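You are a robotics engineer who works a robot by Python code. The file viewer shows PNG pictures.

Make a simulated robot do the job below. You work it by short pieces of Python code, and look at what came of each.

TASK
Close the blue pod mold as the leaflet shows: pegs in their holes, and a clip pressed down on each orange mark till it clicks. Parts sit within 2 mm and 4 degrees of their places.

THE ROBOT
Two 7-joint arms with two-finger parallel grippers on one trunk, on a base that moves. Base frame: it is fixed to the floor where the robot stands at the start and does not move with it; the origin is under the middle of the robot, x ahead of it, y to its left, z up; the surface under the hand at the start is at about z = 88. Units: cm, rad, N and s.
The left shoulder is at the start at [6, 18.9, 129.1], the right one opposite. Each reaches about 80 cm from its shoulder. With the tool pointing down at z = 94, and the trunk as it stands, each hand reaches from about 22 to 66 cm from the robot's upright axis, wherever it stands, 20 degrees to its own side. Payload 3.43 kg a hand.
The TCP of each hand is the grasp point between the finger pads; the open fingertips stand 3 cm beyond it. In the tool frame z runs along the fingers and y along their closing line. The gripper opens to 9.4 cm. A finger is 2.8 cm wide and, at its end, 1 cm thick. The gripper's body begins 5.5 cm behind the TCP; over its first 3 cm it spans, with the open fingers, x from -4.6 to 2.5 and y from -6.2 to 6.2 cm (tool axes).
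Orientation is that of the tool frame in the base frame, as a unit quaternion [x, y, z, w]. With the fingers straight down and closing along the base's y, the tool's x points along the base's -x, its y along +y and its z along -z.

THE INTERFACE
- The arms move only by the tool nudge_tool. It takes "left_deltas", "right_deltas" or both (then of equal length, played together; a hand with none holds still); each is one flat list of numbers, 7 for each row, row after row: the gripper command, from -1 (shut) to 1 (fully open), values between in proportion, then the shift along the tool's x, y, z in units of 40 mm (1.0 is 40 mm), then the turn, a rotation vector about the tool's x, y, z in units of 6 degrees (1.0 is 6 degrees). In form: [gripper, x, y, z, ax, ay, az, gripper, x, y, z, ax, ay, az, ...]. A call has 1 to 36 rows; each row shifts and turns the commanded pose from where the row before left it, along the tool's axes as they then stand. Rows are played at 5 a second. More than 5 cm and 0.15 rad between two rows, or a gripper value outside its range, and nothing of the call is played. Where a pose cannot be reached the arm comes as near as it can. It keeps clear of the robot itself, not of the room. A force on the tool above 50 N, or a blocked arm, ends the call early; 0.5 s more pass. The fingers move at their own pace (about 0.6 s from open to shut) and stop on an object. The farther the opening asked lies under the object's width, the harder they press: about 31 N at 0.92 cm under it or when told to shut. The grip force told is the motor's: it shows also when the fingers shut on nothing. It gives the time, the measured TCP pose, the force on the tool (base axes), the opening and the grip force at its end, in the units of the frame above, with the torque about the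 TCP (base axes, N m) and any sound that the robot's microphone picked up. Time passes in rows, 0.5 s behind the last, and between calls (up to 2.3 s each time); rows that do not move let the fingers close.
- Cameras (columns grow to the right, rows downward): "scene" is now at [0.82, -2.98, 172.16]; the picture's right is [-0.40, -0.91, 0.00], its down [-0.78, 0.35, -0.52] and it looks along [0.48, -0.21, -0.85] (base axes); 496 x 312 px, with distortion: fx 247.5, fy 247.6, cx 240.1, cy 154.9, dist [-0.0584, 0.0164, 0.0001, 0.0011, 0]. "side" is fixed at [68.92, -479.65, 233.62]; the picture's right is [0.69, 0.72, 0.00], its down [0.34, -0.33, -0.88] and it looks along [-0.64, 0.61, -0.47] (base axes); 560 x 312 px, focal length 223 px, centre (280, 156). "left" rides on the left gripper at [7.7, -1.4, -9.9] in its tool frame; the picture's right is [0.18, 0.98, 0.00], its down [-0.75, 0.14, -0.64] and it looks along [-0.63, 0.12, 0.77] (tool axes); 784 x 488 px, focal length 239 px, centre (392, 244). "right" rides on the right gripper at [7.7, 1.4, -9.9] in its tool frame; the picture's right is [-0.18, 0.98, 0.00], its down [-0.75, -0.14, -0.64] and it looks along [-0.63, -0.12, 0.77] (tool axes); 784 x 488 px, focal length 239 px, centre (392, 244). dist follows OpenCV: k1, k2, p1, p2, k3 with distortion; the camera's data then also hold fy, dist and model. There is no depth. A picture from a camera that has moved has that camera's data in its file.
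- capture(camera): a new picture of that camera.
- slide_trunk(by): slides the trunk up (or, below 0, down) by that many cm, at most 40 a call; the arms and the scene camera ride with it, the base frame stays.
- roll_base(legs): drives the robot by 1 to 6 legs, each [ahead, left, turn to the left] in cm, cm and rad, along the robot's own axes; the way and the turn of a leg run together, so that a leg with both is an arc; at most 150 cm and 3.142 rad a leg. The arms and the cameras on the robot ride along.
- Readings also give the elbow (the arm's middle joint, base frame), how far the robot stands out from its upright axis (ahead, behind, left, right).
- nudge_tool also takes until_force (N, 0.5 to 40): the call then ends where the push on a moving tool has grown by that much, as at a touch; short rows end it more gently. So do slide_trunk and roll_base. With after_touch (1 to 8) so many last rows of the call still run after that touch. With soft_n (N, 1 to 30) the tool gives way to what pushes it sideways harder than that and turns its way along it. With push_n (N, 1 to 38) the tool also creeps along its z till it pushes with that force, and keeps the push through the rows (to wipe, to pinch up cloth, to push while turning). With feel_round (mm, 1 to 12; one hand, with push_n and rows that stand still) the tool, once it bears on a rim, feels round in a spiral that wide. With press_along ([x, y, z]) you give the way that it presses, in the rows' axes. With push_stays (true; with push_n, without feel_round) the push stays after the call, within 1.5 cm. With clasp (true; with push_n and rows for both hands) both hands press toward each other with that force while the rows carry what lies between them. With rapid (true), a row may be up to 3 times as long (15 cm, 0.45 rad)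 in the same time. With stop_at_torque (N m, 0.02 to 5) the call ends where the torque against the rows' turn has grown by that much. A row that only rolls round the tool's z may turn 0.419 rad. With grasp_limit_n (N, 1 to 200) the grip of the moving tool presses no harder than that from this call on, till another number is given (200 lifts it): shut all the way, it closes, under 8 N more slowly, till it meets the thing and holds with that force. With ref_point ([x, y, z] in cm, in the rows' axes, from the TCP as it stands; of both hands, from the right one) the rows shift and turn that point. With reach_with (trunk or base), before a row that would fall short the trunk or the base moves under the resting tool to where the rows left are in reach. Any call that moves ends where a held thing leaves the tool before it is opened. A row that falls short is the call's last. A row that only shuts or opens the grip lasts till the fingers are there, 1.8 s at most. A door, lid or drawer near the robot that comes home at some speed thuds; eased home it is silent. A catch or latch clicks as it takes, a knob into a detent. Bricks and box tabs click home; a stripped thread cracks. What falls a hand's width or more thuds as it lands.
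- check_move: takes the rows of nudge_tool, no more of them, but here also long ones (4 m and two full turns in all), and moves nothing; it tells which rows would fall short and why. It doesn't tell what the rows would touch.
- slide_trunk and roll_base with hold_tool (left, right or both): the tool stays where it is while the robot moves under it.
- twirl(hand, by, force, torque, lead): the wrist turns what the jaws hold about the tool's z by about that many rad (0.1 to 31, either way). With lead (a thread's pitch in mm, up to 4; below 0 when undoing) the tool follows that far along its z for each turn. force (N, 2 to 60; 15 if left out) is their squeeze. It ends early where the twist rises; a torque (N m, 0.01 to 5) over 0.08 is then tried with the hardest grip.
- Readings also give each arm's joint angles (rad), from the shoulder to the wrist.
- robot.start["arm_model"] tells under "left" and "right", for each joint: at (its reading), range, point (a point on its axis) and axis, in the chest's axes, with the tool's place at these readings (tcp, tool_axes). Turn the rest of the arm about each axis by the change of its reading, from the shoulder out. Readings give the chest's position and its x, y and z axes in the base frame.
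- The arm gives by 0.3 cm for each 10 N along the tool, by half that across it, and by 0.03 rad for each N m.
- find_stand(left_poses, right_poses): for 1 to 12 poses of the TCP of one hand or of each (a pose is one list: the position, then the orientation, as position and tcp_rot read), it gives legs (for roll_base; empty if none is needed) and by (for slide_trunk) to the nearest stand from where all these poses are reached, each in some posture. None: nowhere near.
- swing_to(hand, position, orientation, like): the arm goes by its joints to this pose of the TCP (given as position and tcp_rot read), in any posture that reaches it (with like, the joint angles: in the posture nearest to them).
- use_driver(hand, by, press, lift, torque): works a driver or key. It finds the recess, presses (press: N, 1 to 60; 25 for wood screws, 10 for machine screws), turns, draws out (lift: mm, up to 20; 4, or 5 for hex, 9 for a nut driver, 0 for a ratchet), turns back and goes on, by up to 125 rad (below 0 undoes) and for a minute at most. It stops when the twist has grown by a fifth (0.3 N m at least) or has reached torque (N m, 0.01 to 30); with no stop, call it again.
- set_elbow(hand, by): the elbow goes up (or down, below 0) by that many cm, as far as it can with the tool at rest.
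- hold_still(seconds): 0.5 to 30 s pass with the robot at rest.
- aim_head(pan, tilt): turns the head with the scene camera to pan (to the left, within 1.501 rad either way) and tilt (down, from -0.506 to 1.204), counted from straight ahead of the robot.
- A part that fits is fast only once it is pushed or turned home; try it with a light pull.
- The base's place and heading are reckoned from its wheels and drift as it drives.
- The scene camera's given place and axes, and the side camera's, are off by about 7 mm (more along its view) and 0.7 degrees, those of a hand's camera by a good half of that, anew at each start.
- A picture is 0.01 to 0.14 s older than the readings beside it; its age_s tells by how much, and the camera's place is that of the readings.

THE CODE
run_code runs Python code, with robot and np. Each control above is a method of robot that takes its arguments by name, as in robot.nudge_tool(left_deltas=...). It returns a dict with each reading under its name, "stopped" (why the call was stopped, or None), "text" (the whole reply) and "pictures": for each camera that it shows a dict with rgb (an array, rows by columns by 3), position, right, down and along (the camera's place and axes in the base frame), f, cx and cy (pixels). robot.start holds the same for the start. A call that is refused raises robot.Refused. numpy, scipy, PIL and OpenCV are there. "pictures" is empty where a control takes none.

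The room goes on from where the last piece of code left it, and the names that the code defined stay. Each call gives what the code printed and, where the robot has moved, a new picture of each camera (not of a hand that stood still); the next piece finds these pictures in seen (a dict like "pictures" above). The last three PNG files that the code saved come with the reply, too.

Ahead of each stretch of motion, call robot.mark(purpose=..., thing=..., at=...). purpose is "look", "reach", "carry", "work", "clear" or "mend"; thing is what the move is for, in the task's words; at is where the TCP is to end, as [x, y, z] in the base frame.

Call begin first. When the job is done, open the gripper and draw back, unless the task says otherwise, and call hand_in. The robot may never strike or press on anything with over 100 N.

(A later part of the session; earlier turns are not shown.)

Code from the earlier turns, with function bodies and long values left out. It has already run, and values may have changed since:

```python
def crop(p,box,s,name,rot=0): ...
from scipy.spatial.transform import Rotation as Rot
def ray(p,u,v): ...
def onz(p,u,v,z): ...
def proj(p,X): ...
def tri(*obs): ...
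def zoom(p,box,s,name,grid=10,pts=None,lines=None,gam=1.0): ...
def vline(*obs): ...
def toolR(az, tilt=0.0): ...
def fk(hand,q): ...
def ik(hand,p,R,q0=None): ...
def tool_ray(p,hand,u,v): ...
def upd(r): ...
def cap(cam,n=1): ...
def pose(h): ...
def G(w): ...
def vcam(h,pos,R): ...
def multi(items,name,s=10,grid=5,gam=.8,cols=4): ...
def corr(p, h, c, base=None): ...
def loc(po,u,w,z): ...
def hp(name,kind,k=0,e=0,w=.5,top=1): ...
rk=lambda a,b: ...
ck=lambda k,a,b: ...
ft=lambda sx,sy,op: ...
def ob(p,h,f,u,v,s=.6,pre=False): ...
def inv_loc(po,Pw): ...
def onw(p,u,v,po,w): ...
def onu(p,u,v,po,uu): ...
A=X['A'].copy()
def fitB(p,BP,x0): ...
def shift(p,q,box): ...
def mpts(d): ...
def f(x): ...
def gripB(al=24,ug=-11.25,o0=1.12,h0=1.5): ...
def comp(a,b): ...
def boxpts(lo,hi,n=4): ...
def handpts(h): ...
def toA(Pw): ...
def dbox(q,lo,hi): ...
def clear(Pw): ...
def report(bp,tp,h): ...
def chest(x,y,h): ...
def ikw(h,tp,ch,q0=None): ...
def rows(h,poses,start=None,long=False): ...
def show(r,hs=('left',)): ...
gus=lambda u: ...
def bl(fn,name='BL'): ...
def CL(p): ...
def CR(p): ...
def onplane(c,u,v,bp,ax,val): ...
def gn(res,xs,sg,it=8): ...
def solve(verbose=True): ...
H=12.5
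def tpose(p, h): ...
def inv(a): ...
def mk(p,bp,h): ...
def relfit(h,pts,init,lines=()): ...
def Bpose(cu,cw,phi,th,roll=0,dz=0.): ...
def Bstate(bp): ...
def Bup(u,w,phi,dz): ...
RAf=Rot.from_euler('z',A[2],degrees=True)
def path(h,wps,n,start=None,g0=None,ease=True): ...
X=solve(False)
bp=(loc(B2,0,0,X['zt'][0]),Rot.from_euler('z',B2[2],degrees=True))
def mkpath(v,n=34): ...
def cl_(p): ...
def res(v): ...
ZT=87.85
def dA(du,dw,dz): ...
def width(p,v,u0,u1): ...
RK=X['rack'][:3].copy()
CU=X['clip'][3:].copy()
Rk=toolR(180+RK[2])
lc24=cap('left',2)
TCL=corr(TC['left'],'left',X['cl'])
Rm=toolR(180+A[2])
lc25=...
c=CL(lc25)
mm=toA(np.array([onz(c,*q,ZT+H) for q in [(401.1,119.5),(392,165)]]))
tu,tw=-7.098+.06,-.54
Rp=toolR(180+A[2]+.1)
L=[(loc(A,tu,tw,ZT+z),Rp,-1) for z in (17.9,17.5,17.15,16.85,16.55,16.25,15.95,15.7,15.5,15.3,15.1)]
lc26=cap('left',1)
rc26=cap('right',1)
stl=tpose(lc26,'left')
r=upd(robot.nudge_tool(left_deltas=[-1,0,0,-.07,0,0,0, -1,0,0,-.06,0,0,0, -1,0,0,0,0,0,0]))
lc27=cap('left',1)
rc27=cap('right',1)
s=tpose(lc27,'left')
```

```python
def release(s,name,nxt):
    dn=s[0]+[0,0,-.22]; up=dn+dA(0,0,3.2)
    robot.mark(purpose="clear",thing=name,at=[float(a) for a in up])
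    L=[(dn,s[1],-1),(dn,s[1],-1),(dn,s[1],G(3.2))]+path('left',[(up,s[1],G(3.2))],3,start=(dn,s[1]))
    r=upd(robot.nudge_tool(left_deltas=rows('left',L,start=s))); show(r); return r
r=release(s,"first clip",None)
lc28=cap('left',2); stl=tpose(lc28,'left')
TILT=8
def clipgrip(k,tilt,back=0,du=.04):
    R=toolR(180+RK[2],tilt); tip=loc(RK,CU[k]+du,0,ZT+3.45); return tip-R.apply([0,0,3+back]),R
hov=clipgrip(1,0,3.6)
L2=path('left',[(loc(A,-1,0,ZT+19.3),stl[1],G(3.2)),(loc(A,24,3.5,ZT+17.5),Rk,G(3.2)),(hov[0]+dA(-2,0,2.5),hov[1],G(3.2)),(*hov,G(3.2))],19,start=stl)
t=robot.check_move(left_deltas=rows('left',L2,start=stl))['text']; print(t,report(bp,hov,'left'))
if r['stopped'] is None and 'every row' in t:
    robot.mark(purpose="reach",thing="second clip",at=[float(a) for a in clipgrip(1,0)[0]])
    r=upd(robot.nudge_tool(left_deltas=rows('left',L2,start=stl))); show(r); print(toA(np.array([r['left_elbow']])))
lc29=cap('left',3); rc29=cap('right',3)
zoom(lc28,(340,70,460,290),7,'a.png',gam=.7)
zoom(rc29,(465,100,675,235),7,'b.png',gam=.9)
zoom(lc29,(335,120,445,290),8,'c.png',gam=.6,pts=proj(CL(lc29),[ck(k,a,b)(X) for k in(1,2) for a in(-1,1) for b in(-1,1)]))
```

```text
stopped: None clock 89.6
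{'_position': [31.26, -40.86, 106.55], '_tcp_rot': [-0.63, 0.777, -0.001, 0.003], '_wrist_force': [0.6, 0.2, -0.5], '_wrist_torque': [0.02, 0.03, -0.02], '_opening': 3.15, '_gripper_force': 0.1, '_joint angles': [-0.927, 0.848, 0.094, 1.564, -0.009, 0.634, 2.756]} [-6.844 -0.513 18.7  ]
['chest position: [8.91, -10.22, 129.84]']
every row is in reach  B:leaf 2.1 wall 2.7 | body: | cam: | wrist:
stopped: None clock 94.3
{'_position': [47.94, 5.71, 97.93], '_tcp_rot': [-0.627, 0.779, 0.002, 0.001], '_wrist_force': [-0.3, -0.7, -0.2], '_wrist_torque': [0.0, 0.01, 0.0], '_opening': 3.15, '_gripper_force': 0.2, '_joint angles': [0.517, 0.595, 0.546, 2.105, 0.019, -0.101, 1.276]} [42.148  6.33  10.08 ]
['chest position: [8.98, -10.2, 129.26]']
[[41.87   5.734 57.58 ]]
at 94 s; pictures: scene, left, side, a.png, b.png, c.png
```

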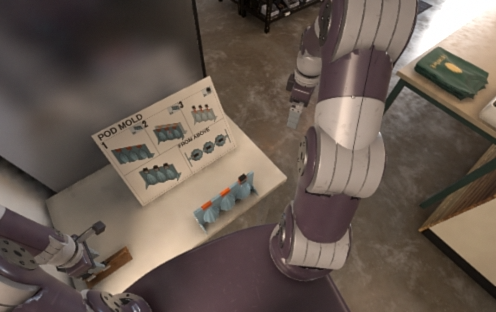

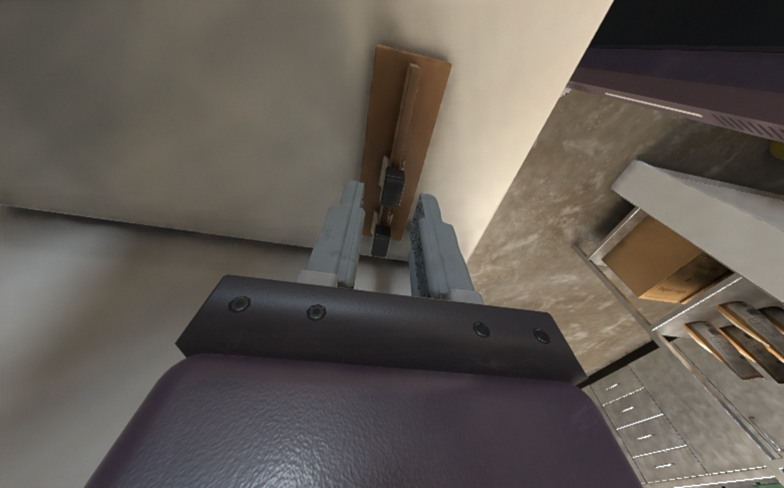

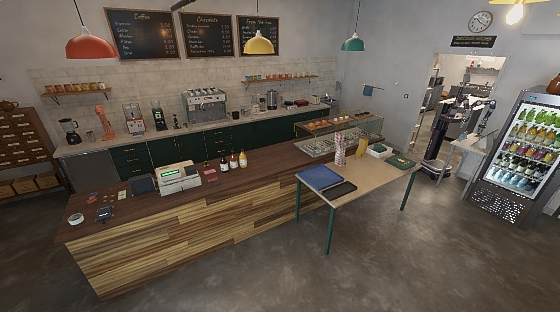

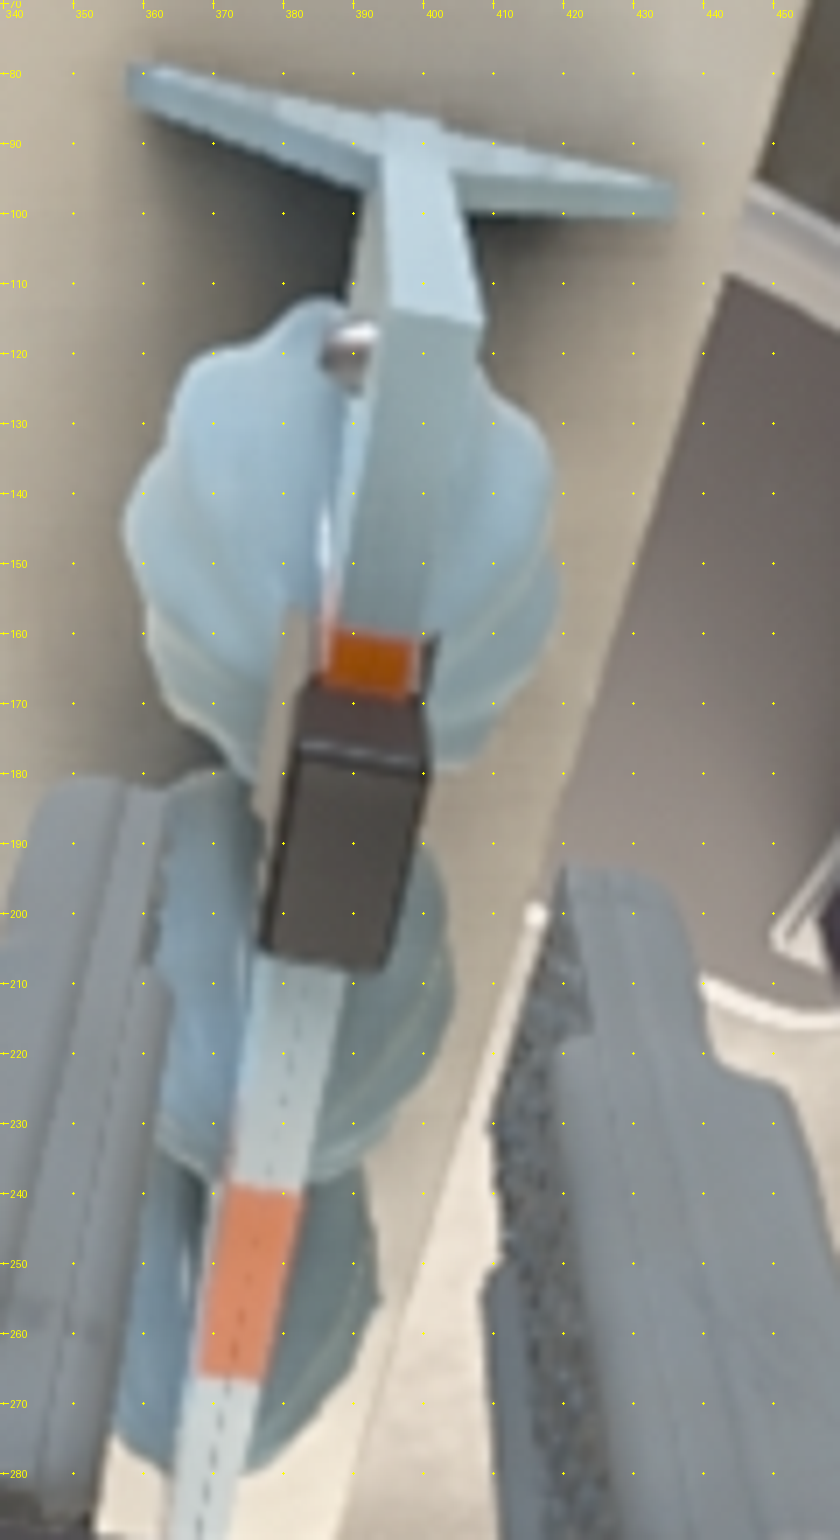

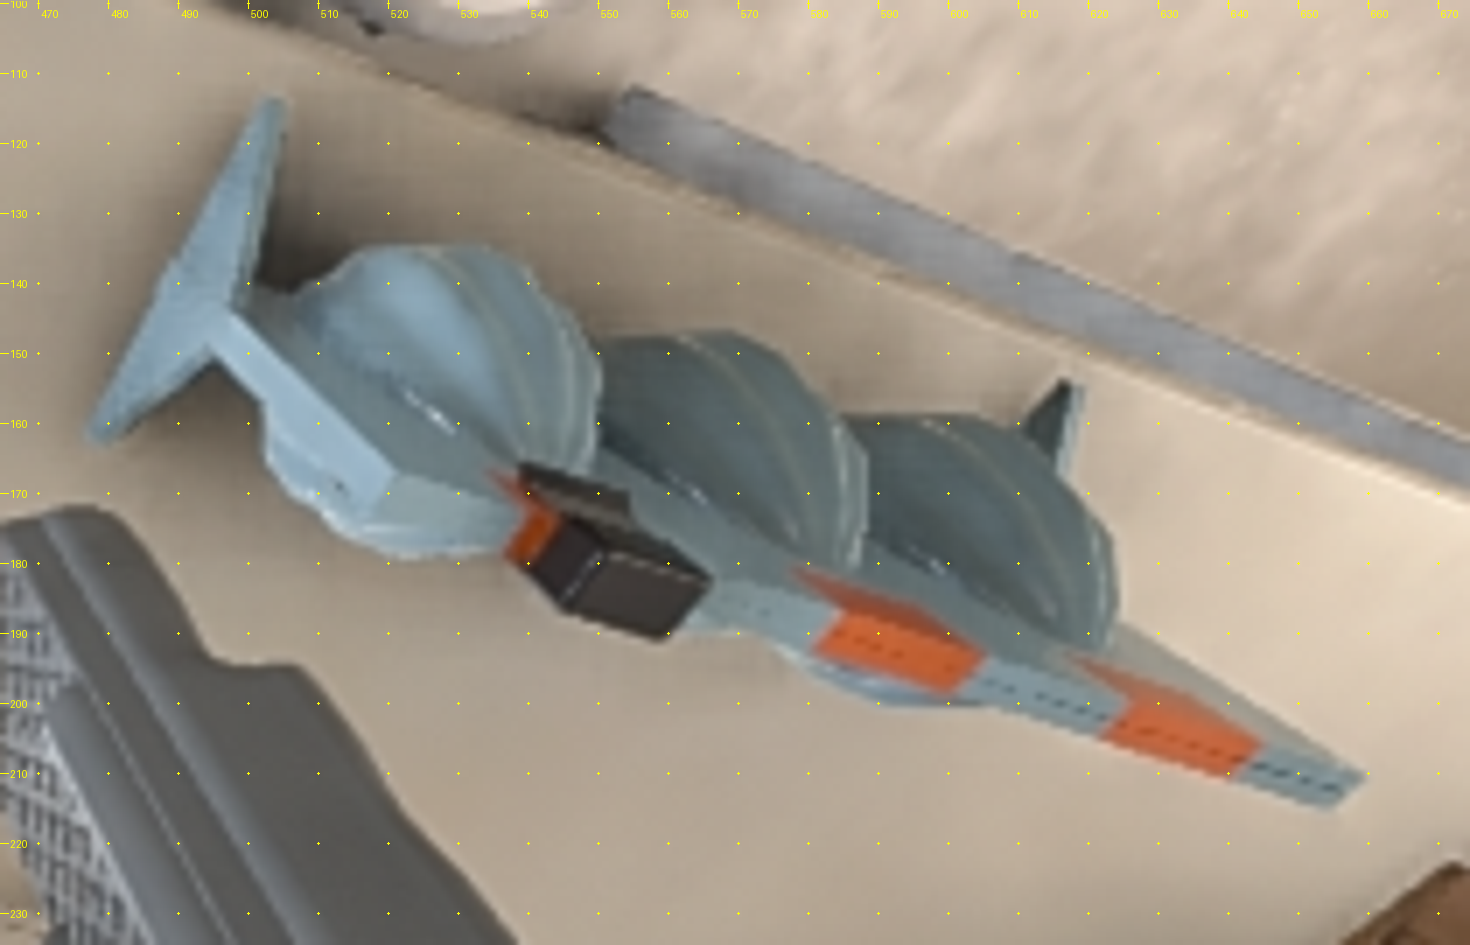

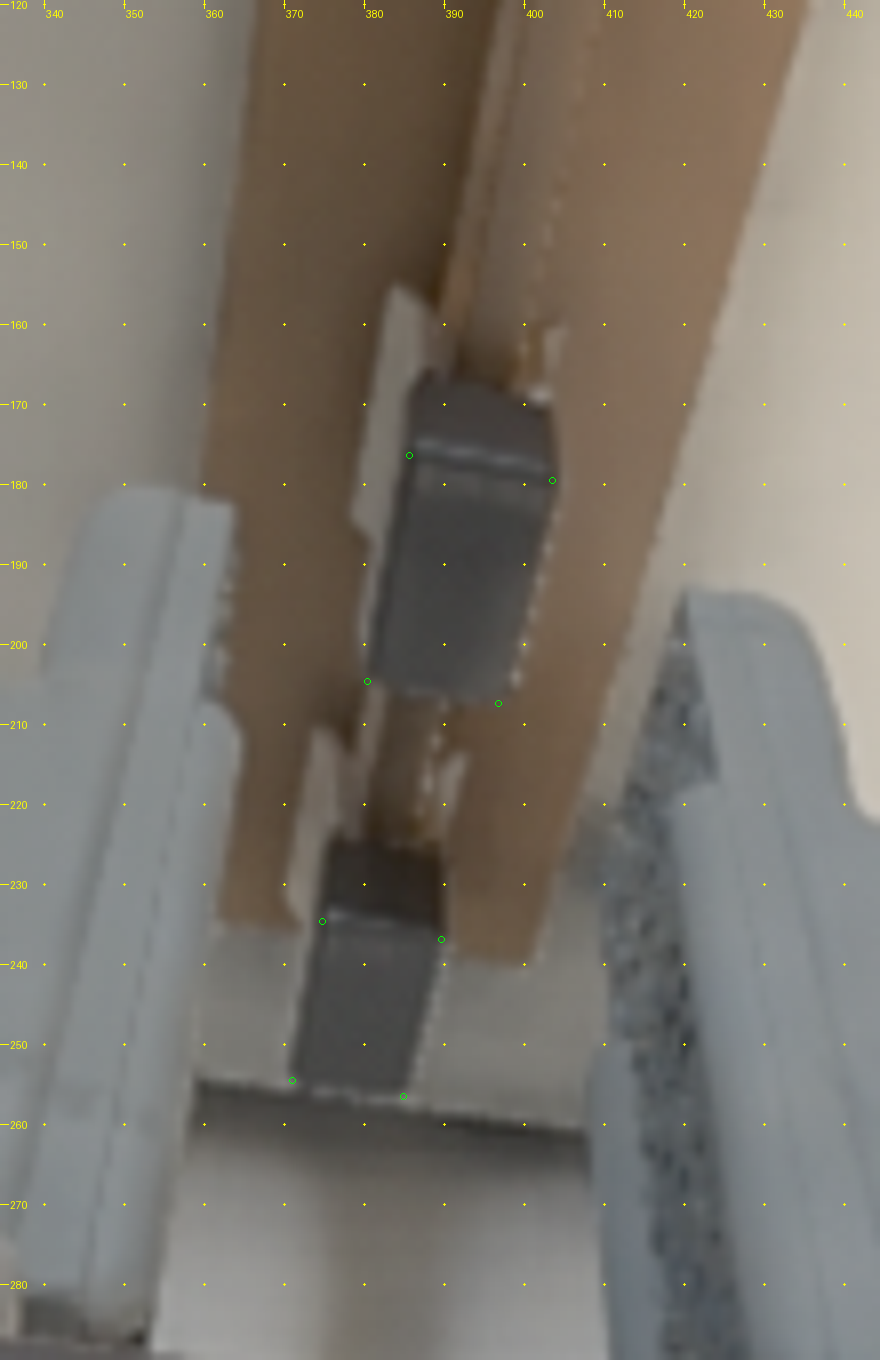

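```python
c=CL(lc28); mm=toA(np.array([onz(c,*q,ZT+H) for q in [(402,114.7),(392.9,160),(377.6,239.3),(372.6,266.2)]])); print(mm,mm[:,0]-[-11.5,-8.7,-1.7,1.7])
print('clip1 top',toA(np.array([onz(c,*q,ZT+H+1.4) for q in [(391.3,176.8),(385.3,207.3)]])))
stl=tpose(lc29,'left'); q=np.mean([onz(CL(lc29),*a,ZT+4.92) for a in [(394.5,176),(388.5,206.7)]],0); print('clip2',inv_loc(RK,q)-[CU[1],0,ZT])
gp=np.r_[q[:2],ZT+6.45]
L=path('left',[(gp,Rk,G(2.4))],5,start=stl,g0=G(3.2))+[(gp,Rk,G(2.4)),(gp,Rk,-1)]
r=upd(robot.nudge_tool(left_deltas=rows('left',L,start=stl))); show(r)
lc30=cap('left',2); stl=tpose(lc30,'left'); print(inv_loc(RK,stl[0])-[CU[1],0,ZT],np.degrees(RAf.inv().apply((stl[1]*Rk.inv()).as_rotvec())))
MU,MW=-.05,-.62; hv=loc(A,MU,MW,ZT+18.2)
if r['stopped'] is None and 1.2<r['left_opening']<1.4:
    L=path('left',[(stl[0]+[0,0,3.2],stl[1],-1),(loc(A,34,5,ZT+15.5),stl[1],-1),(loc(A,17,2,ZT+20.3),Rm,-1),(hv+dA(3,.2,1.6),Rm,-1),(hv,Rm,-1)],22,start=stl)
    robot.mark(purpose="carry",thing="second clip, to the middle orange mark",at=[float(a) for a in hv])
    r=upd(robot.nudge_tool(left_deltas=rows('left',L,start=stl))); show(r)
    lc31=cap('left',3); rc31=cap('right',3); stl=tpose(lc31,'left'); print(toA(stl[0][None]),np.degrees(RAf.inv().apply((stl[1]*Rm.inv()).as_rotvec())))
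    zoom(lc31,(350,130,440,250),10,'a.png',gam=.7)
    zoom(lc31,(360,0,470,125),10,'b.png',gam=.7)
```

```text
[[-11.579  -0.694  12.5  ]
 [ -8.781  -0.683  12.5  ]
 [ -1.766  -0.707  12.5  ]
 [  1.581  -0.737  12.5  ]] [-0.079 -0.081 -0.066 -0.119]
clip1 top [[-8.209 -0.689 13.9  ]
 [-5.888 -0.699 13.9  ]]
clip2 [-0.042  0.022  4.92 ]
stopped: None clock 96.1
{'_position': [47.74, 5.69, 94.28], '_tcp_rot': [-0.623, 0.782, 0.0, -0.002], '_wrist_force': [0.0, -0.8, 0.3], '_wrist_torque': [-0.02, -0.01, 0.01], '_opening': 1.28, '_gripper_force': 31.2, '_joint angles': [0.525, 0.707, 0.593, 2.019, -0.019, -0.176, 1.297]} [42.087  6.138  6.43 ]
['left_mean force: [0.05, 0.42, -0.31]', 'right_mean force: [-0.02, 0.01, 0.16]', 'chest position: [8.97, -10.21, 129.26]']
[0.089 0.076 6.292] [-0.028  0.127 -0.183]
stopped: None clock 101.6
{'_position': [32.29, -34.18, 106.4], '_tcp_rot': [-0.63, 0.776, 0.001, -0.003], '_wrist_force': [0.0, -0.5, -0.1], '_wrist_torque': [0.01, -0.02, 0.0], '_opening': 1.28, '_gripper_force': 31.0, '_joint angles': [-0.862, 0.682, 0.168, 1.833, 0.012, 0.459, 2.674]} [-0.094 -0.866 18.55 ]
['chest position: [8.9, -10.33, 129.43]']
[[-0.137 -0.867 18.398]] [ 0.202 -0.018 -0.009]
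at 102 s; pictures: scene, left, side, a.png, b.png
```

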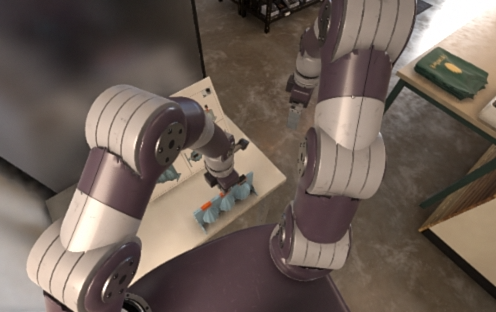

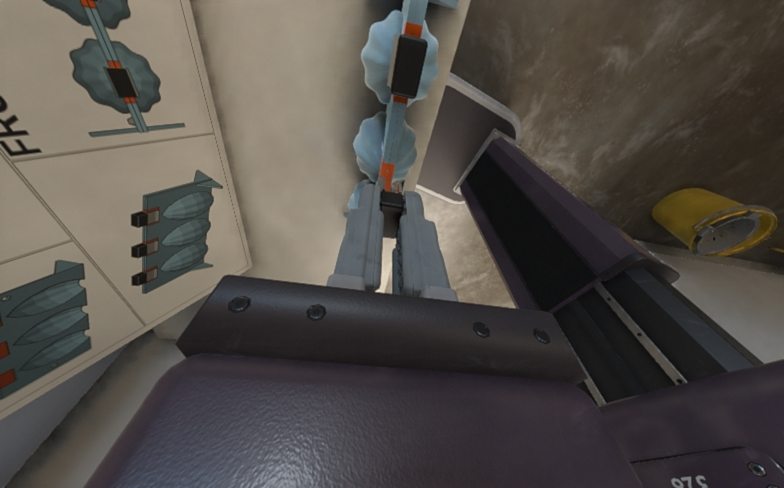

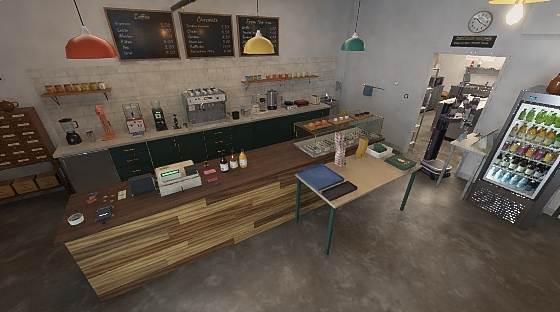

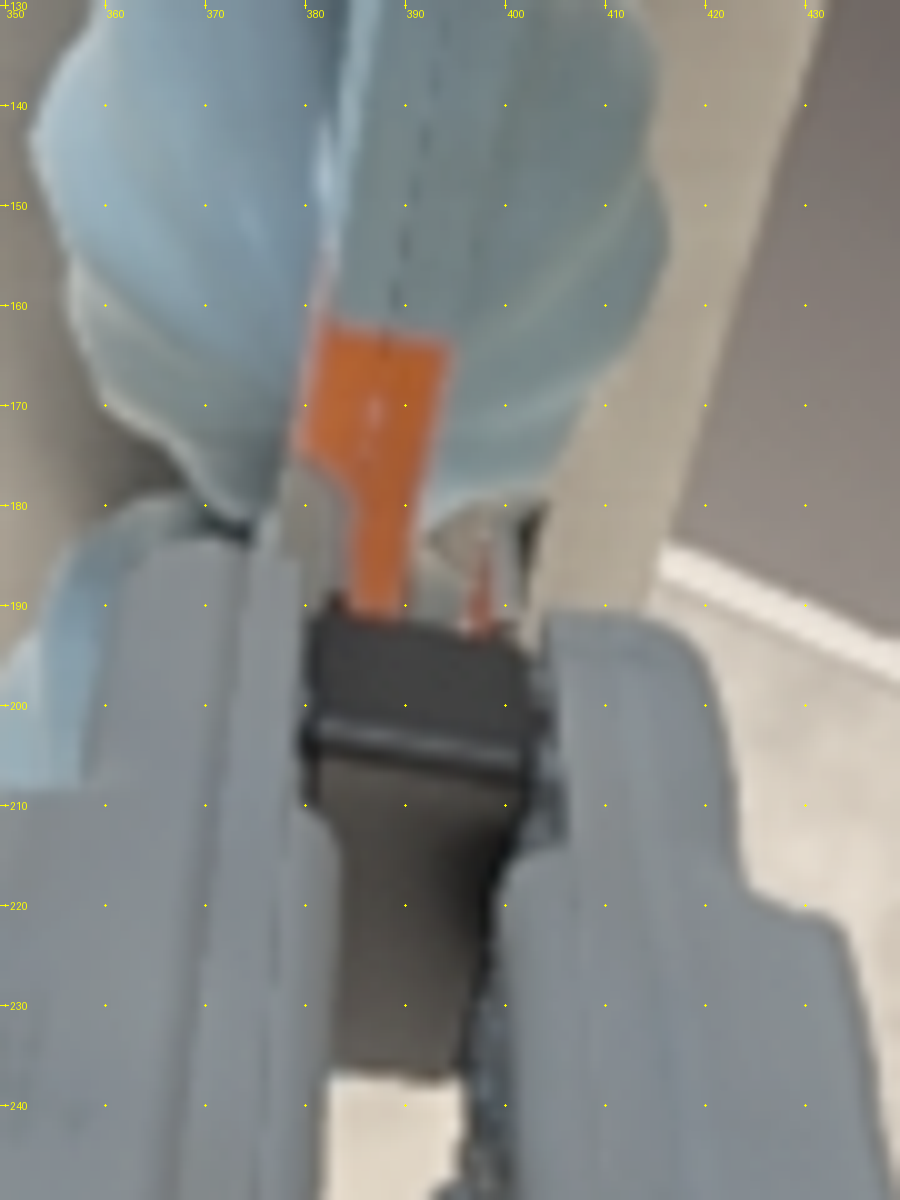

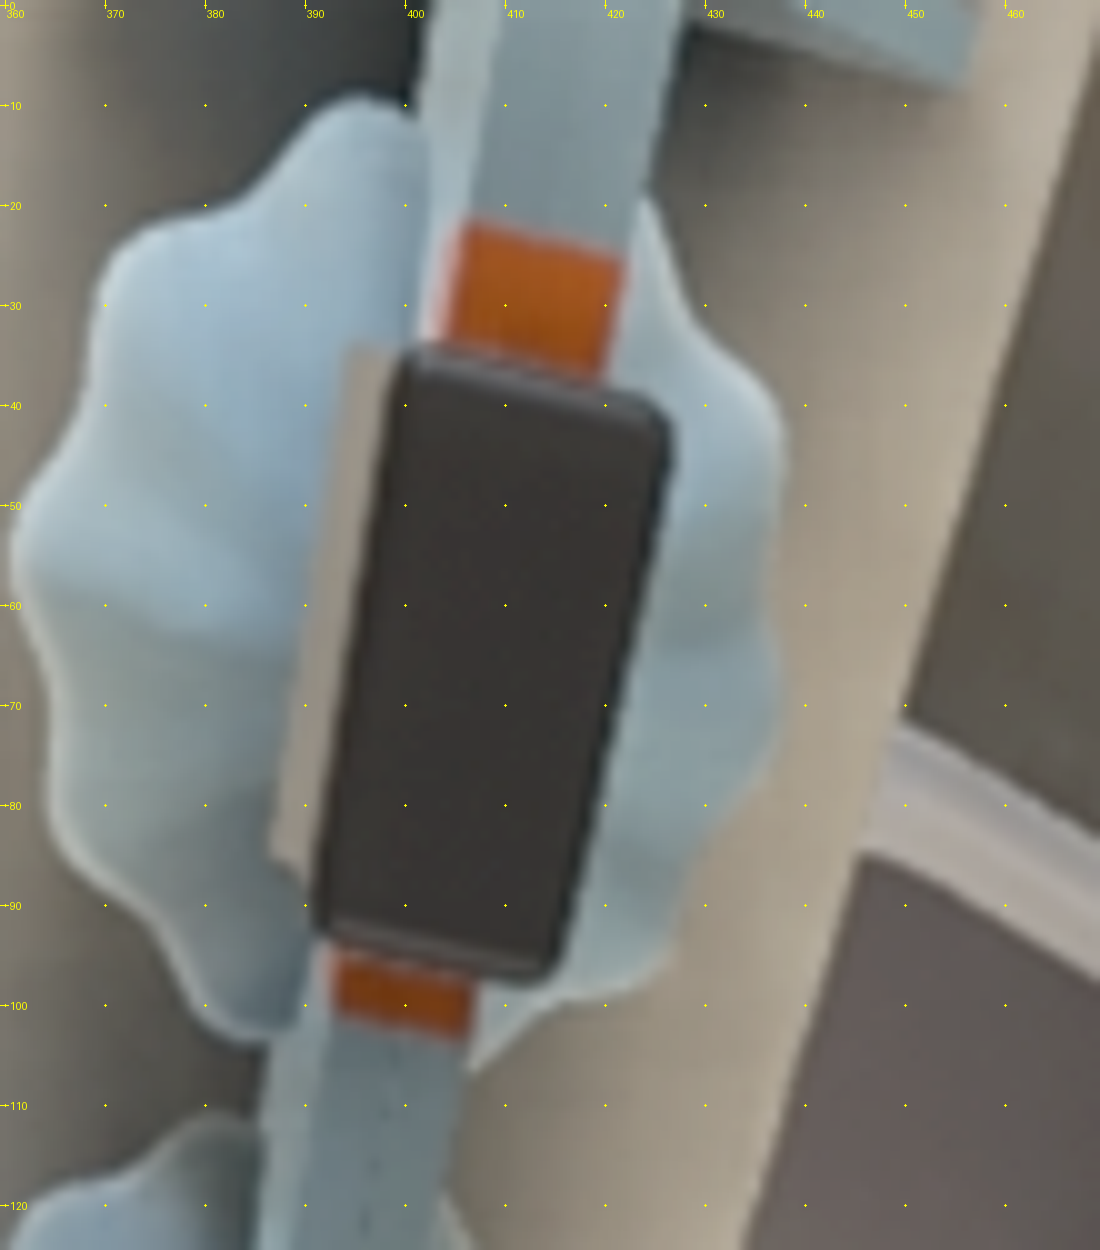

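```python
c=CL(lc31); mm=toA(np.array([onz(c,*q,ZT+H) for q in [(414,23.2),(399.6,102.5),(388.3,162.7)]])); print(mm,mm[:,0]-[-8.7,-5.3,-1.7])
k=toA(np.array([onz(c,*q,ZT+H+1.35) for q in [(413,35.8),(403.3,96.5)]])); print('clip1',k,k.mean(0)-mm[:2].mean(0))
t2=[onz(TCL,*q,1.5) for q in [(391.3,203.5),(386,236.8)]]; print('clip2 in tool',t2,onz(TCL,391.3,191.7,2.9))
print('clip centre',toA((stl[0]+stl[1].apply([.05,0,4]))[None]))
```

```text
[[-8.8   -0.564 12.5  ]
 [-5.4   -0.577 12.5  ]
 [-1.827 -0.566 12.5  ]] [-0.1   -0.1   -0.127]
clip1 [[-8.305 -0.537 13.85 ]
 [-5.914 -0.621 13.85 ]] [-0.009 -0.008  1.35 ]
clip2 in tool [array([ 1.207, -0.029,  1.5  ]), array([-1.112,  0.085,  1.5  ])] [ 1.176 -0.022  2.9  ]
clip centre [[-0.185 -0.881 14.398]]
at 102 s; pictures: none, as the robot has not moved
```

```python
tu,tw=-.04,-.57; Rp=toolR(180+A[2]+.05)
robot.mark(purpose="work",thing="second clip: press it down on the middle orange mark",at=[float(a) for a in loc(A,tu,tw,ZT+15.4)])
L=[(loc(A,tu,tw,ZT+z),Rp,-1) for z in (18.1,17.75,17.4,17.1,16.8,16.5,16.2,15.9,15.65,15.45,15.25,15.0)]
r=upd(robot.nudge_tool(left_deltas=rows('left',L,start=stl),until_force=22)); show(r)
lc32=cap('left',1); rc32=cap('right',1); s=tpose(lc32,'left'); print(toA(s[0][None]),np.degrees(RAf.inv().apply((s[1]*Rm.inv()).as_rotvec())))
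if 'snap' in r['text'] or 'click' in r['text']:
    robot.mark(purpose="work",thing="second clip: light pull to check that it holds",at=[float(a) for a in loc(A,tu,tw,ZT+15.6)])
    r=upd(robot.nudge_tool(left_deltas=[-1,0,0,-.07,0,0,0, -1,0,0,-.06,0,0,0, -1,0,0,0,0,0,0])); show(r)
    lc33=cap('left',1); rc33=cap('right',1); s=tpose(lc33,'left'); print(toA(s[0][None]))
    print('mold vs hand',shift(lc32,lc33,(383,172,404,188)),shift(lc32,lc33,(390,20,445,130)),'mold in right cam',shift(rc32,rc33,(472,110,525,180)))
    zoom(lc33,(350,130,440,250),10,'a.png',gam=.7)
```

```text
stopped: None clock 104.4
{'_position': [32.67, -34.07, 103.37], '_tcp_rot': [-0.63, 0.776, -0.003, -0.001], '_wrist_force': [-0.3, 2.4, 14.6], '_wrist_torque': [0.08, -0.03, -0.02], '_opening': 1.28, '_gripper_force': 31.0, '_joint angles': [-0.855, 0.75, 0.197, 1.799, -0.002, 0.389, 2.679]} [ 0.091 -0.516 15.52 ]
['chest position: [8.72, -10.2, 129.32]', 'heard: snap']
[[-0.017 -0.535 15.447]] [-0.255  0.124  0.015]
stopped: None clock 105.3
{'_position': [32.71, -34.1, 103.41], '_tcp_rot': [-0.63, 0.777, -0.002, -0.001], '_wrist_force': [-0.3, -0.5, -2.2], '_wrist_torque': [0.06, -0.01, 0.01], '_opening': 1.28, '_gripper_force': 31.0, '_joint angles': [-0.853, 0.745, 0.199, 1.803, 0.003, 0.391, 2.672]} [ 0.07  -0.471 15.56 ]
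['chest position: [8.94, -10.39, 129.43]']
[[-0.035 -0.491 15.482]]
mold vs hand (array([-0.018,  0.108], dtype=float32), 0.996) (array([-0.073,  0.198], dtype=float32), 0.997) mold in right cam (array([0.56 , 0.022], dtype=float32), 0.987)
at 105 s; pictures: scene, left, side, a.png
```

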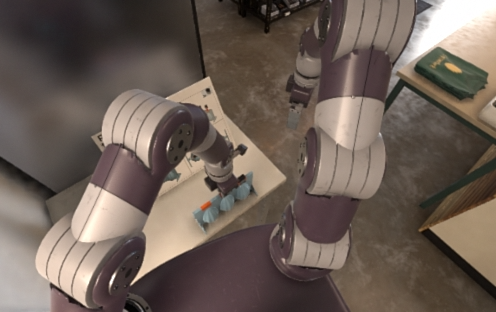

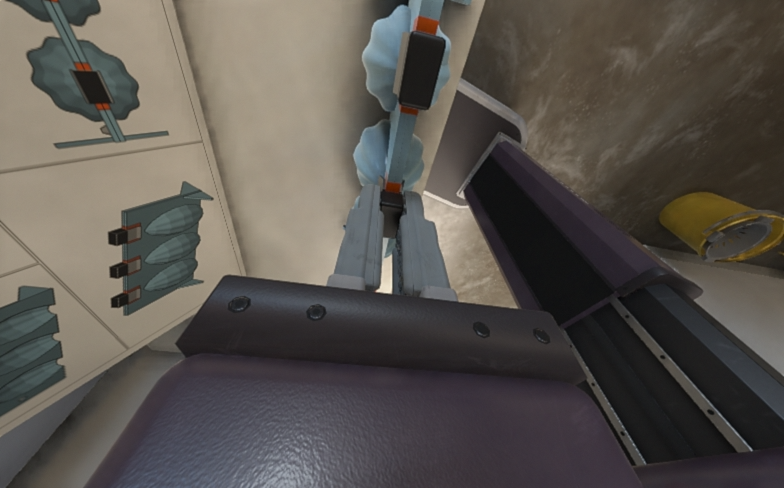

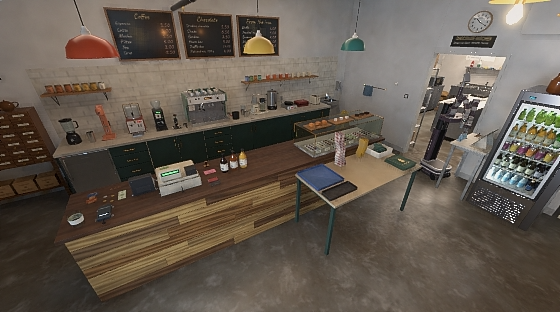

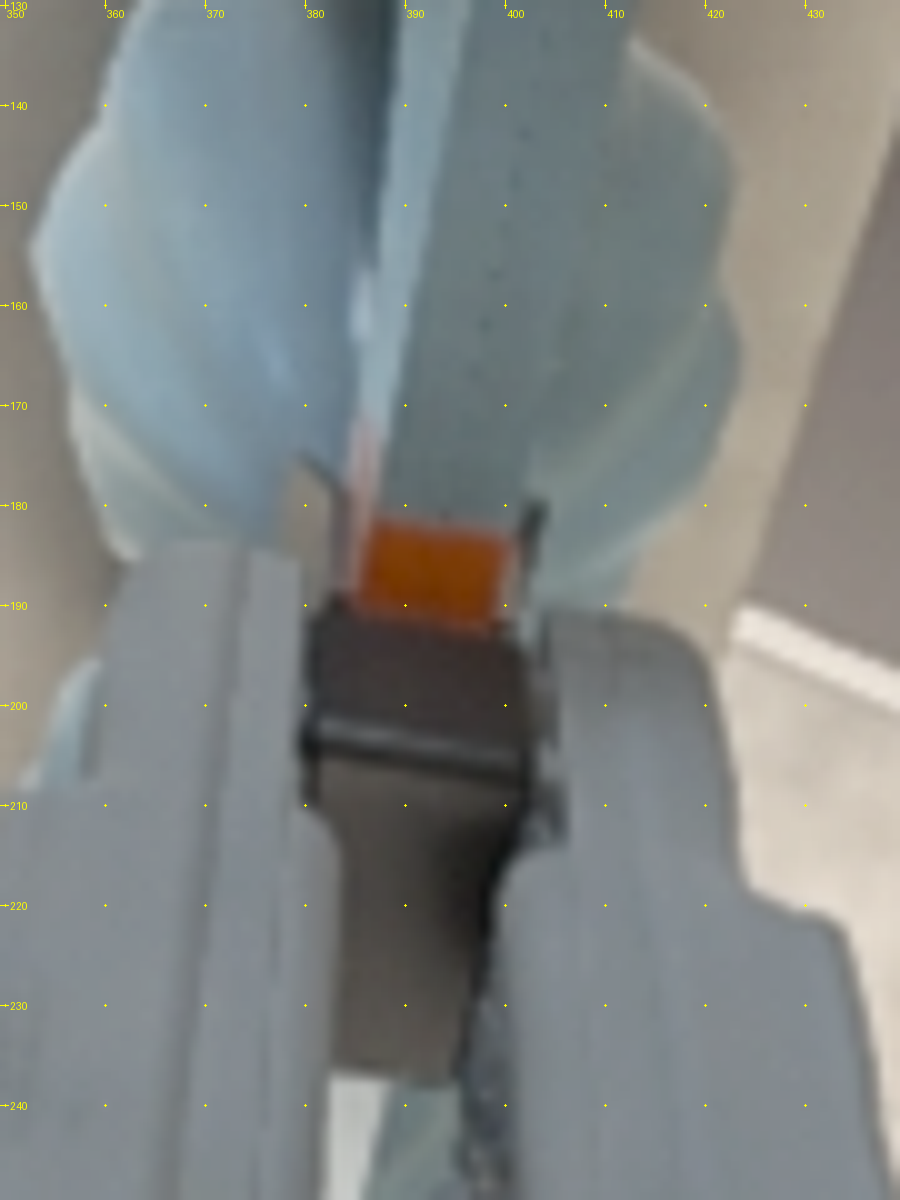

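```python
def release(s,name,dz,up):
    dn=s[0]+[0,0,-dz]; up=dn+up
    robot.mark(purpose="clear",thing=name,at=[float(a) for a in up])
    L=[(dn,s[1],-1),(dn,s[1],G(3.2))]+path('left',[(up,s[1],G(3.2))],3,start=(dn,s[1]))
    r=upd(robot.nudge_tool(left_deltas=rows('left',L,start=s))); show(r); return r
r=release(s,"second clip",.07,np.array([0,0,3.2]))
lc34=cap('left',2); stl=tpose(lc34,'left')
R3=toolR(180+RK[2],12); g3=loc(RK,CU[2]+.1,0,ZT+3.62)-R3.apply([0,0,3]); hov=(g3-R3.apply([0,0,3.6]),R3)
L2=path('left',[(loc(A,6,0,ZT+19.1),stl[1],G(3.2)),(loc(A,26,3.5,ZT+17),toolR(180+RK[2],7),G(3.2)),(hov[0]+dA(-2.5,0,2.5),R3,G(3.2)),(*hov,G(3.2))],19,start=stl)
t=robot.check_move(left_deltas=rows('left',L2+[(g3,R3,0)],start=stl))['text']; print(t,report(bp,(g3,R3),'left'))
if r['stopped'] is None and 'every row' in t:
    robot.mark(purpose="reach",thing="third clip",at=[float(a) for a in g3])
    r=upd(robot.nudge_tool(left_deltas=rows('left',L2,start=stl))); show(r); print(toA(np.array([r['left_elbow']])))
lc35=cap('left',3); rc35=cap('right',3)
zoom(lc34,(340,0,460,290),5,'a.png',gam=.7)
zoom(rc35,(465,100,675,235),7,'b.png',gam=.9)
zoom(lc35,(345,130,445,250),10,'c.png',gam=.6,pts=proj(CL(lc35),[ck(2,a,b)(X) for a in(-1,1) for b in(-1,1)]))
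```

```text
stopped: None clock 106.9
{'_position': [32.67, -34.16, 106.57], '_tcp_rot': [-0.63, 0.777, -0.002, -0.001], '_wrist_force': [-0.7, -0.5, 0.0], '_wrist_torque': [0.0, -0.03, -0.04], '_opening': 3.2, '_gripper_force': 0.0, '_joint angles': [-0.853, 0.672, 0.176, 1.831, 0.003, 0.457, 2.672]} [ 0.003 -0.498 18.72 ]
['chest position: [8.93, -10.36, 129.44]']
every row is in reach  B:leaf 2.1 wall 2.7 | body:wall 2.4 | cam: | wrist:wall 3.6
stopped: None clock 111.8
{'_position': [48.72, 9.45, 97.68], '_tcp_rot': [-0.624, 0.775, 0.066, 0.08], '_wrist_force': [-0.2, 1.3, -0.5], '_wrist_torque': [-0.01, 0.0, 0.01], '_opening': 3.2, '_gripper_force': 0.0, '_joint angles': [0.508, 0.154, 1.248, 1.628, -1.293, 0.208, 2.588]} [45.968  6.332  9.83 ]
['chest position: [9.1, -9.98, 129.47]']
[[40.187 -0.198 56.73 ]]
at 112 s; pictures: scene, left, side, a.png, b.png, c.png
```

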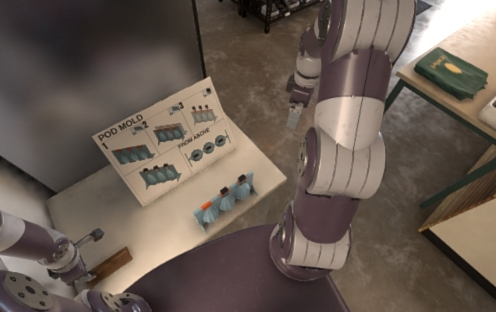

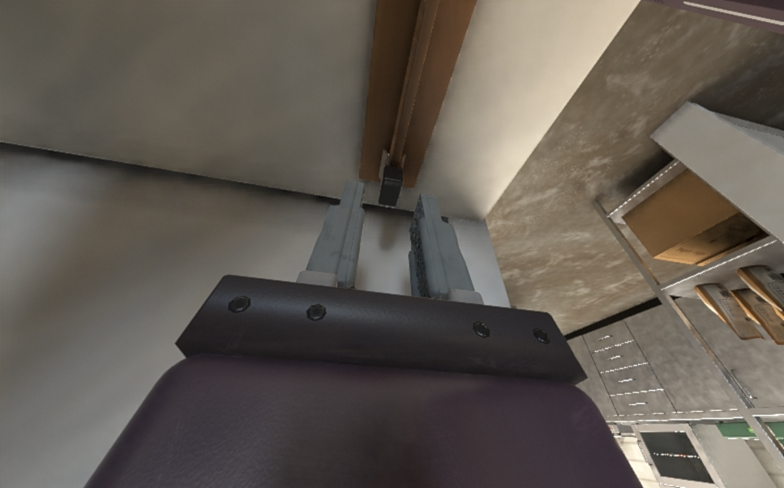

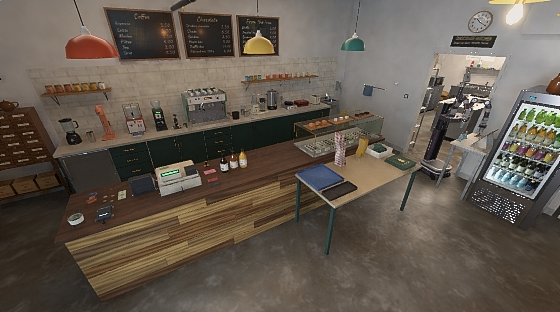

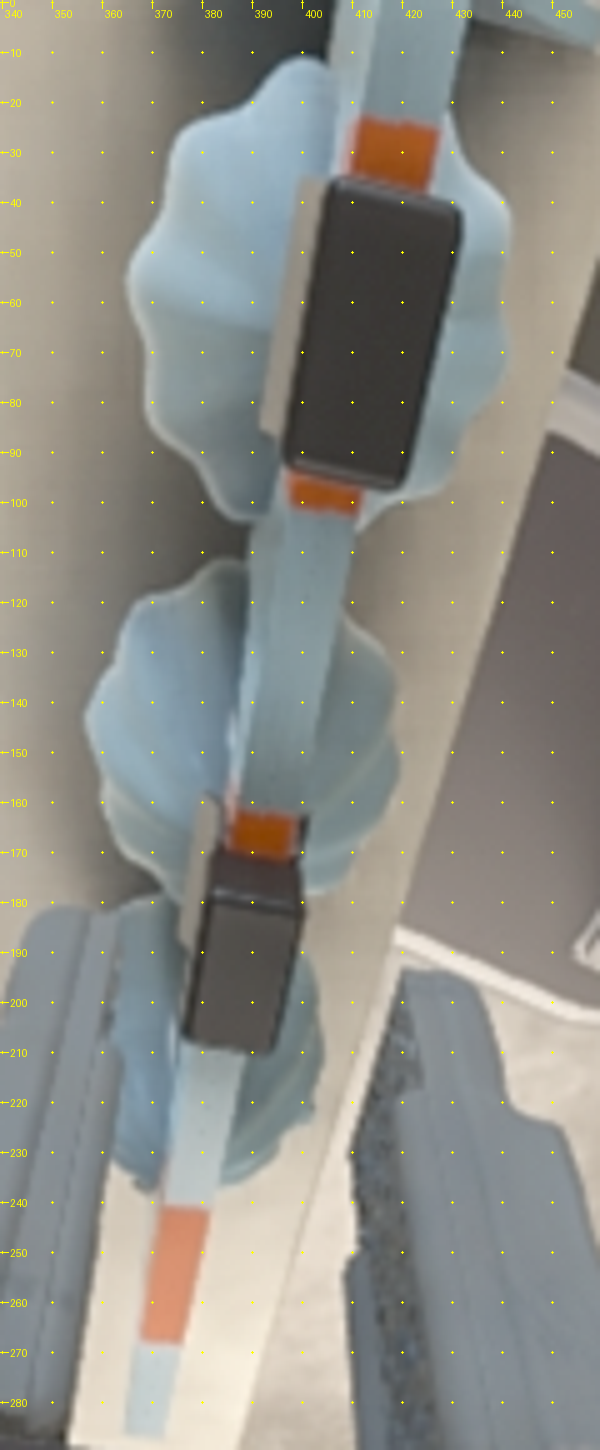

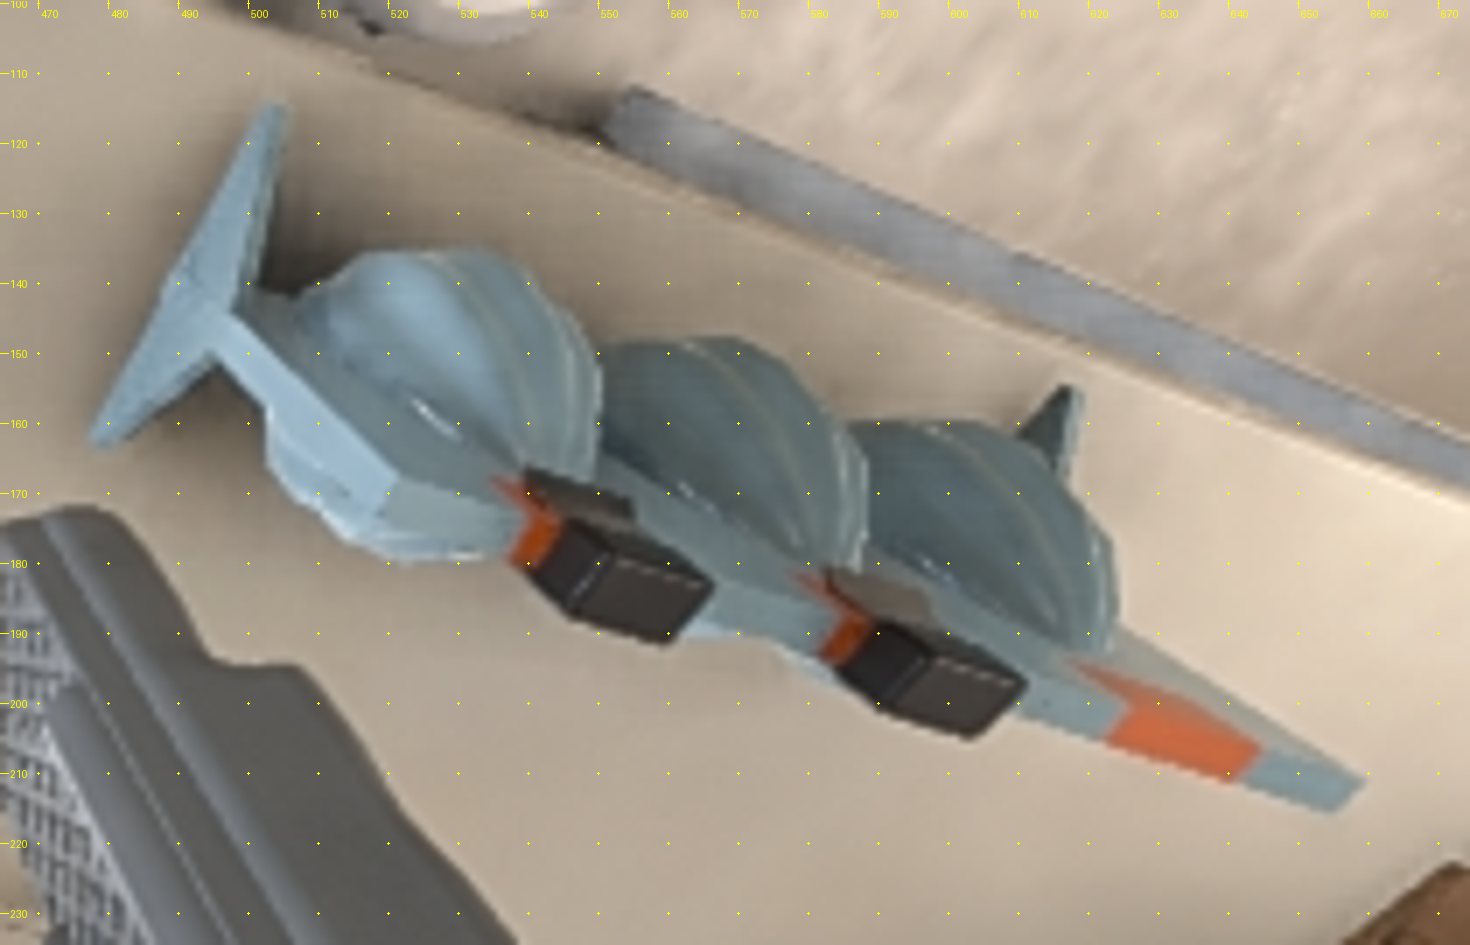

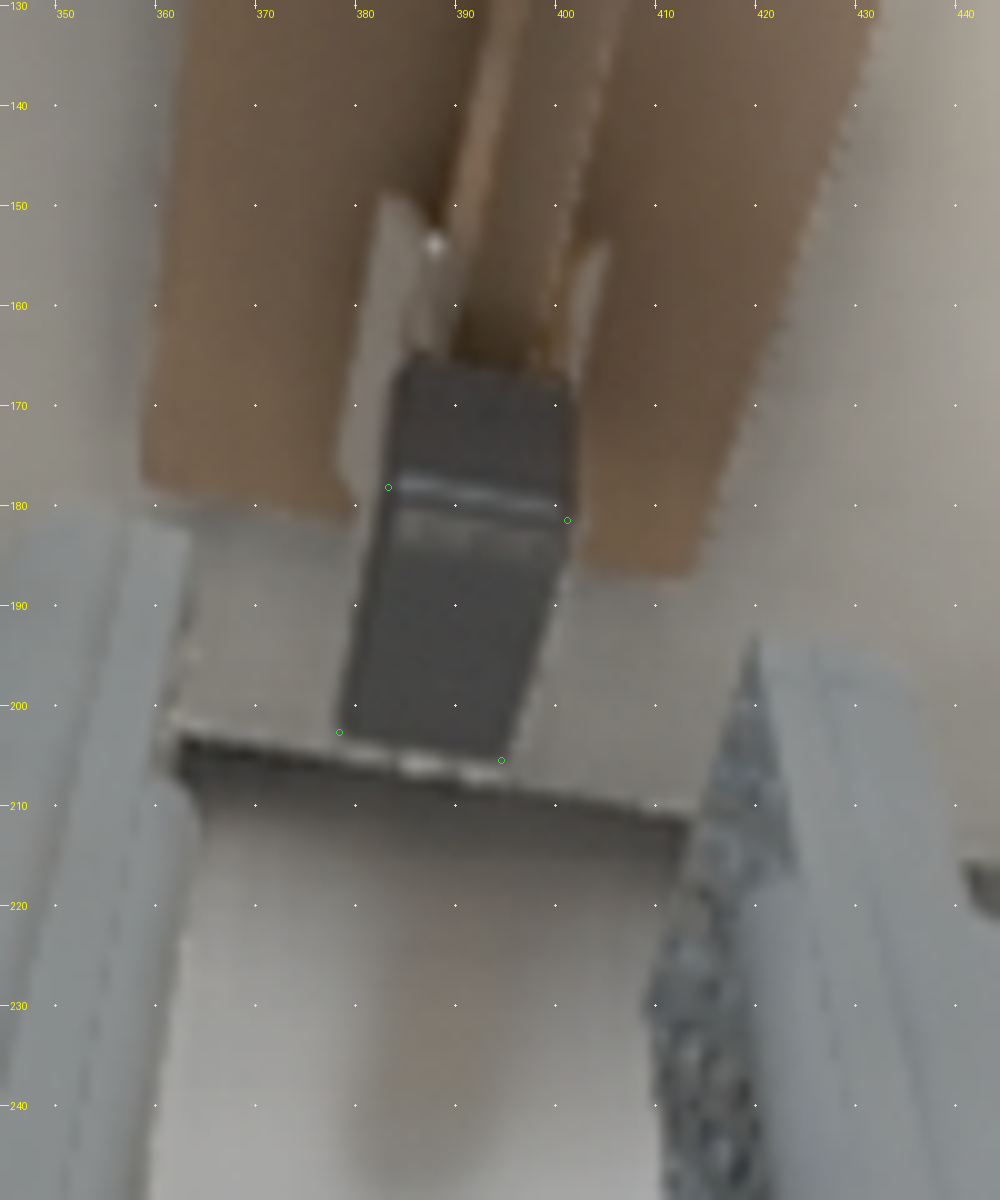

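```python
c=CL(lc34); mm=toA(np.array([onz(c,*q,ZT+H) for q in [(419.3,23.8),(404.6,101.7),(392.5,162),(376.3,241),(371.7,267.8),(368.5,286.6)]])); print(mm,mm[:,0]-[-8.7,-5.3,-1.7,5.3,8.7,11.5])
stl=tpose(lc35,'left'); q=np.mean([onz(CL(lc35),*a,ZT+4.92) for a in [(392.3,178.6),(386.5,204.5)]],0); print('clip3',inv_loc(RK,q)-[CU[2],0,ZT])
g3=np.r_[q[:2],ZT+3.62]+dA(.1,0,0)-R3.apply([0,0,3])
R3m=toolR(180+A[2],12); off=g3-np.r_[q[:2],ZT+3.52]; off=RAf.apply(Rot.from_euler('z',-RK[2],degrees=True).apply(off))
hv=loc(A,7-.07,-.55,ZT+12.5+2.75)+off
Lg=path('left',[(g3,R3,G(2.4))],5,start=stl,g0=G(3.2))+[(g3,R3,G(2.4)),(g3,R3,-1)]
def carry3(s): return path('left',[(s[0]+[0,0,3.2],s[1],-1),(loc(A,38,5,ZT+15.5),s[1],-1),(loc(A,22,2,ZT+20.3),R3m,-1),(hv+dA(3,.2,1.6),R3m,-1),(hv,R3m,-1)],22,start=s)
t=robot.check_move(left_deltas=rows('left',Lg+carry3((g3,R3))+[(hv-[0,0,3.2],R3m,-1)],start=stl))['text']; print(t)
if 'every row' in t:
    r=upd(robot.nudge_tool(left_deltas=rows('left',Lg,start=stl))); show(r)
    lc36=cap('left',2); s36=stl=tpose(lc36,'left'); print(inv_loc(RK,stl[0])-inv_loc(RK,g3),np.degrees(RAf.inv().apply((stl[1]*R3.inv()).as_rotvec())))
    zoom(lc36,(350,130,440,250),10,'c.png',gam=.7)
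    if r['stopped'] is None and 1.2<r['left_opening']<1.4:
        robot.mark(purpose="carry",thing="third clip, to the left orange mark",at=[float(a) for a in hv])
        r=upd(robot.nudge_tool(left_deltas=rows('left',carry3(stl),start=stl))); show(r)
        lc37=cap('left',3); rc37=cap('right',3); stl=tpose(lc37,'left'); print(toA(stl[0][None]),toA(hv[None]),np.degrees(RAf.inv().apply((stl[1]*R3m.inv()).as_rotvec())))
        zoom(lc37,(350,130,440,250),10,'a.png',gam=.7)
        zoom(lc37,(360,0,470,125),10,'b.png',gam=.7)
```

```text
[[-8.755 -0.533 12.5  ]
 [-5.344 -0.557 12.5  ]
 [-1.699 -0.534 12.5  ]
 [ 5.393 -0.461 12.5  ]
 [ 8.758 -0.51  12.5  ]
 [11.563 -0.554 12.5  ]] [-0.055 -0.044  0.001  0.093  0.058  0.063]
clip3 [-0.035  0.015  4.92 ]
every row is in reach
stopped: None clock 113.7
{'_position': [48.65, 10.19, 94.49], '_tcp_rot': [-0.62, 0.778, 0.067, 0.083], '_wrist_force': [0.5, 0.1, 0.6], '_wrist_torque': [-0.03, -0.03, -0.04], '_opening': 1.29, '_gripper_force': 31.0, '_joint angles': [0.529, 0.197, 1.403, 1.436, -1.354, 0.208, 2.62]} [46.678  6.112  6.64 ]
['left_mean force: [-0.11, 0.1, -0.04]', 'right_mean force: [0.01, 0.08, -0.03]', 'chest position: [9.09, -9.99, 129.47]']
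[ 0.027 -0.1   -0.016] [-0.073 -0.239 -0.264]
stopped: None clock 119.2
{'_position': [34.05, -27.77, 106.47], '_tcp_rot': [-0.626, 0.773, 0.067, 0.08], '_wrist_force': [0.0, -0.7, 1.1], '_wrist_torque': [0.03, -0.01, -0.03], '_opening': 1.29, '_gripper_force': 31.3, '_joint angles': [-0.827, 0.459, 0.539, 1.682, -0.159, 0.651, 2.786]} [ 6.54  -0.449 18.62 ]
['chest position: [8.94, -10.32, 129.24]']
[[ 6.377 -0.629 18.545]] [[ 6.406 -0.551 18.284]] [ 0.059 -0.141 -0.136]
at 119 s; pictures: scene, left, side, c.png, a.png, b.png
```

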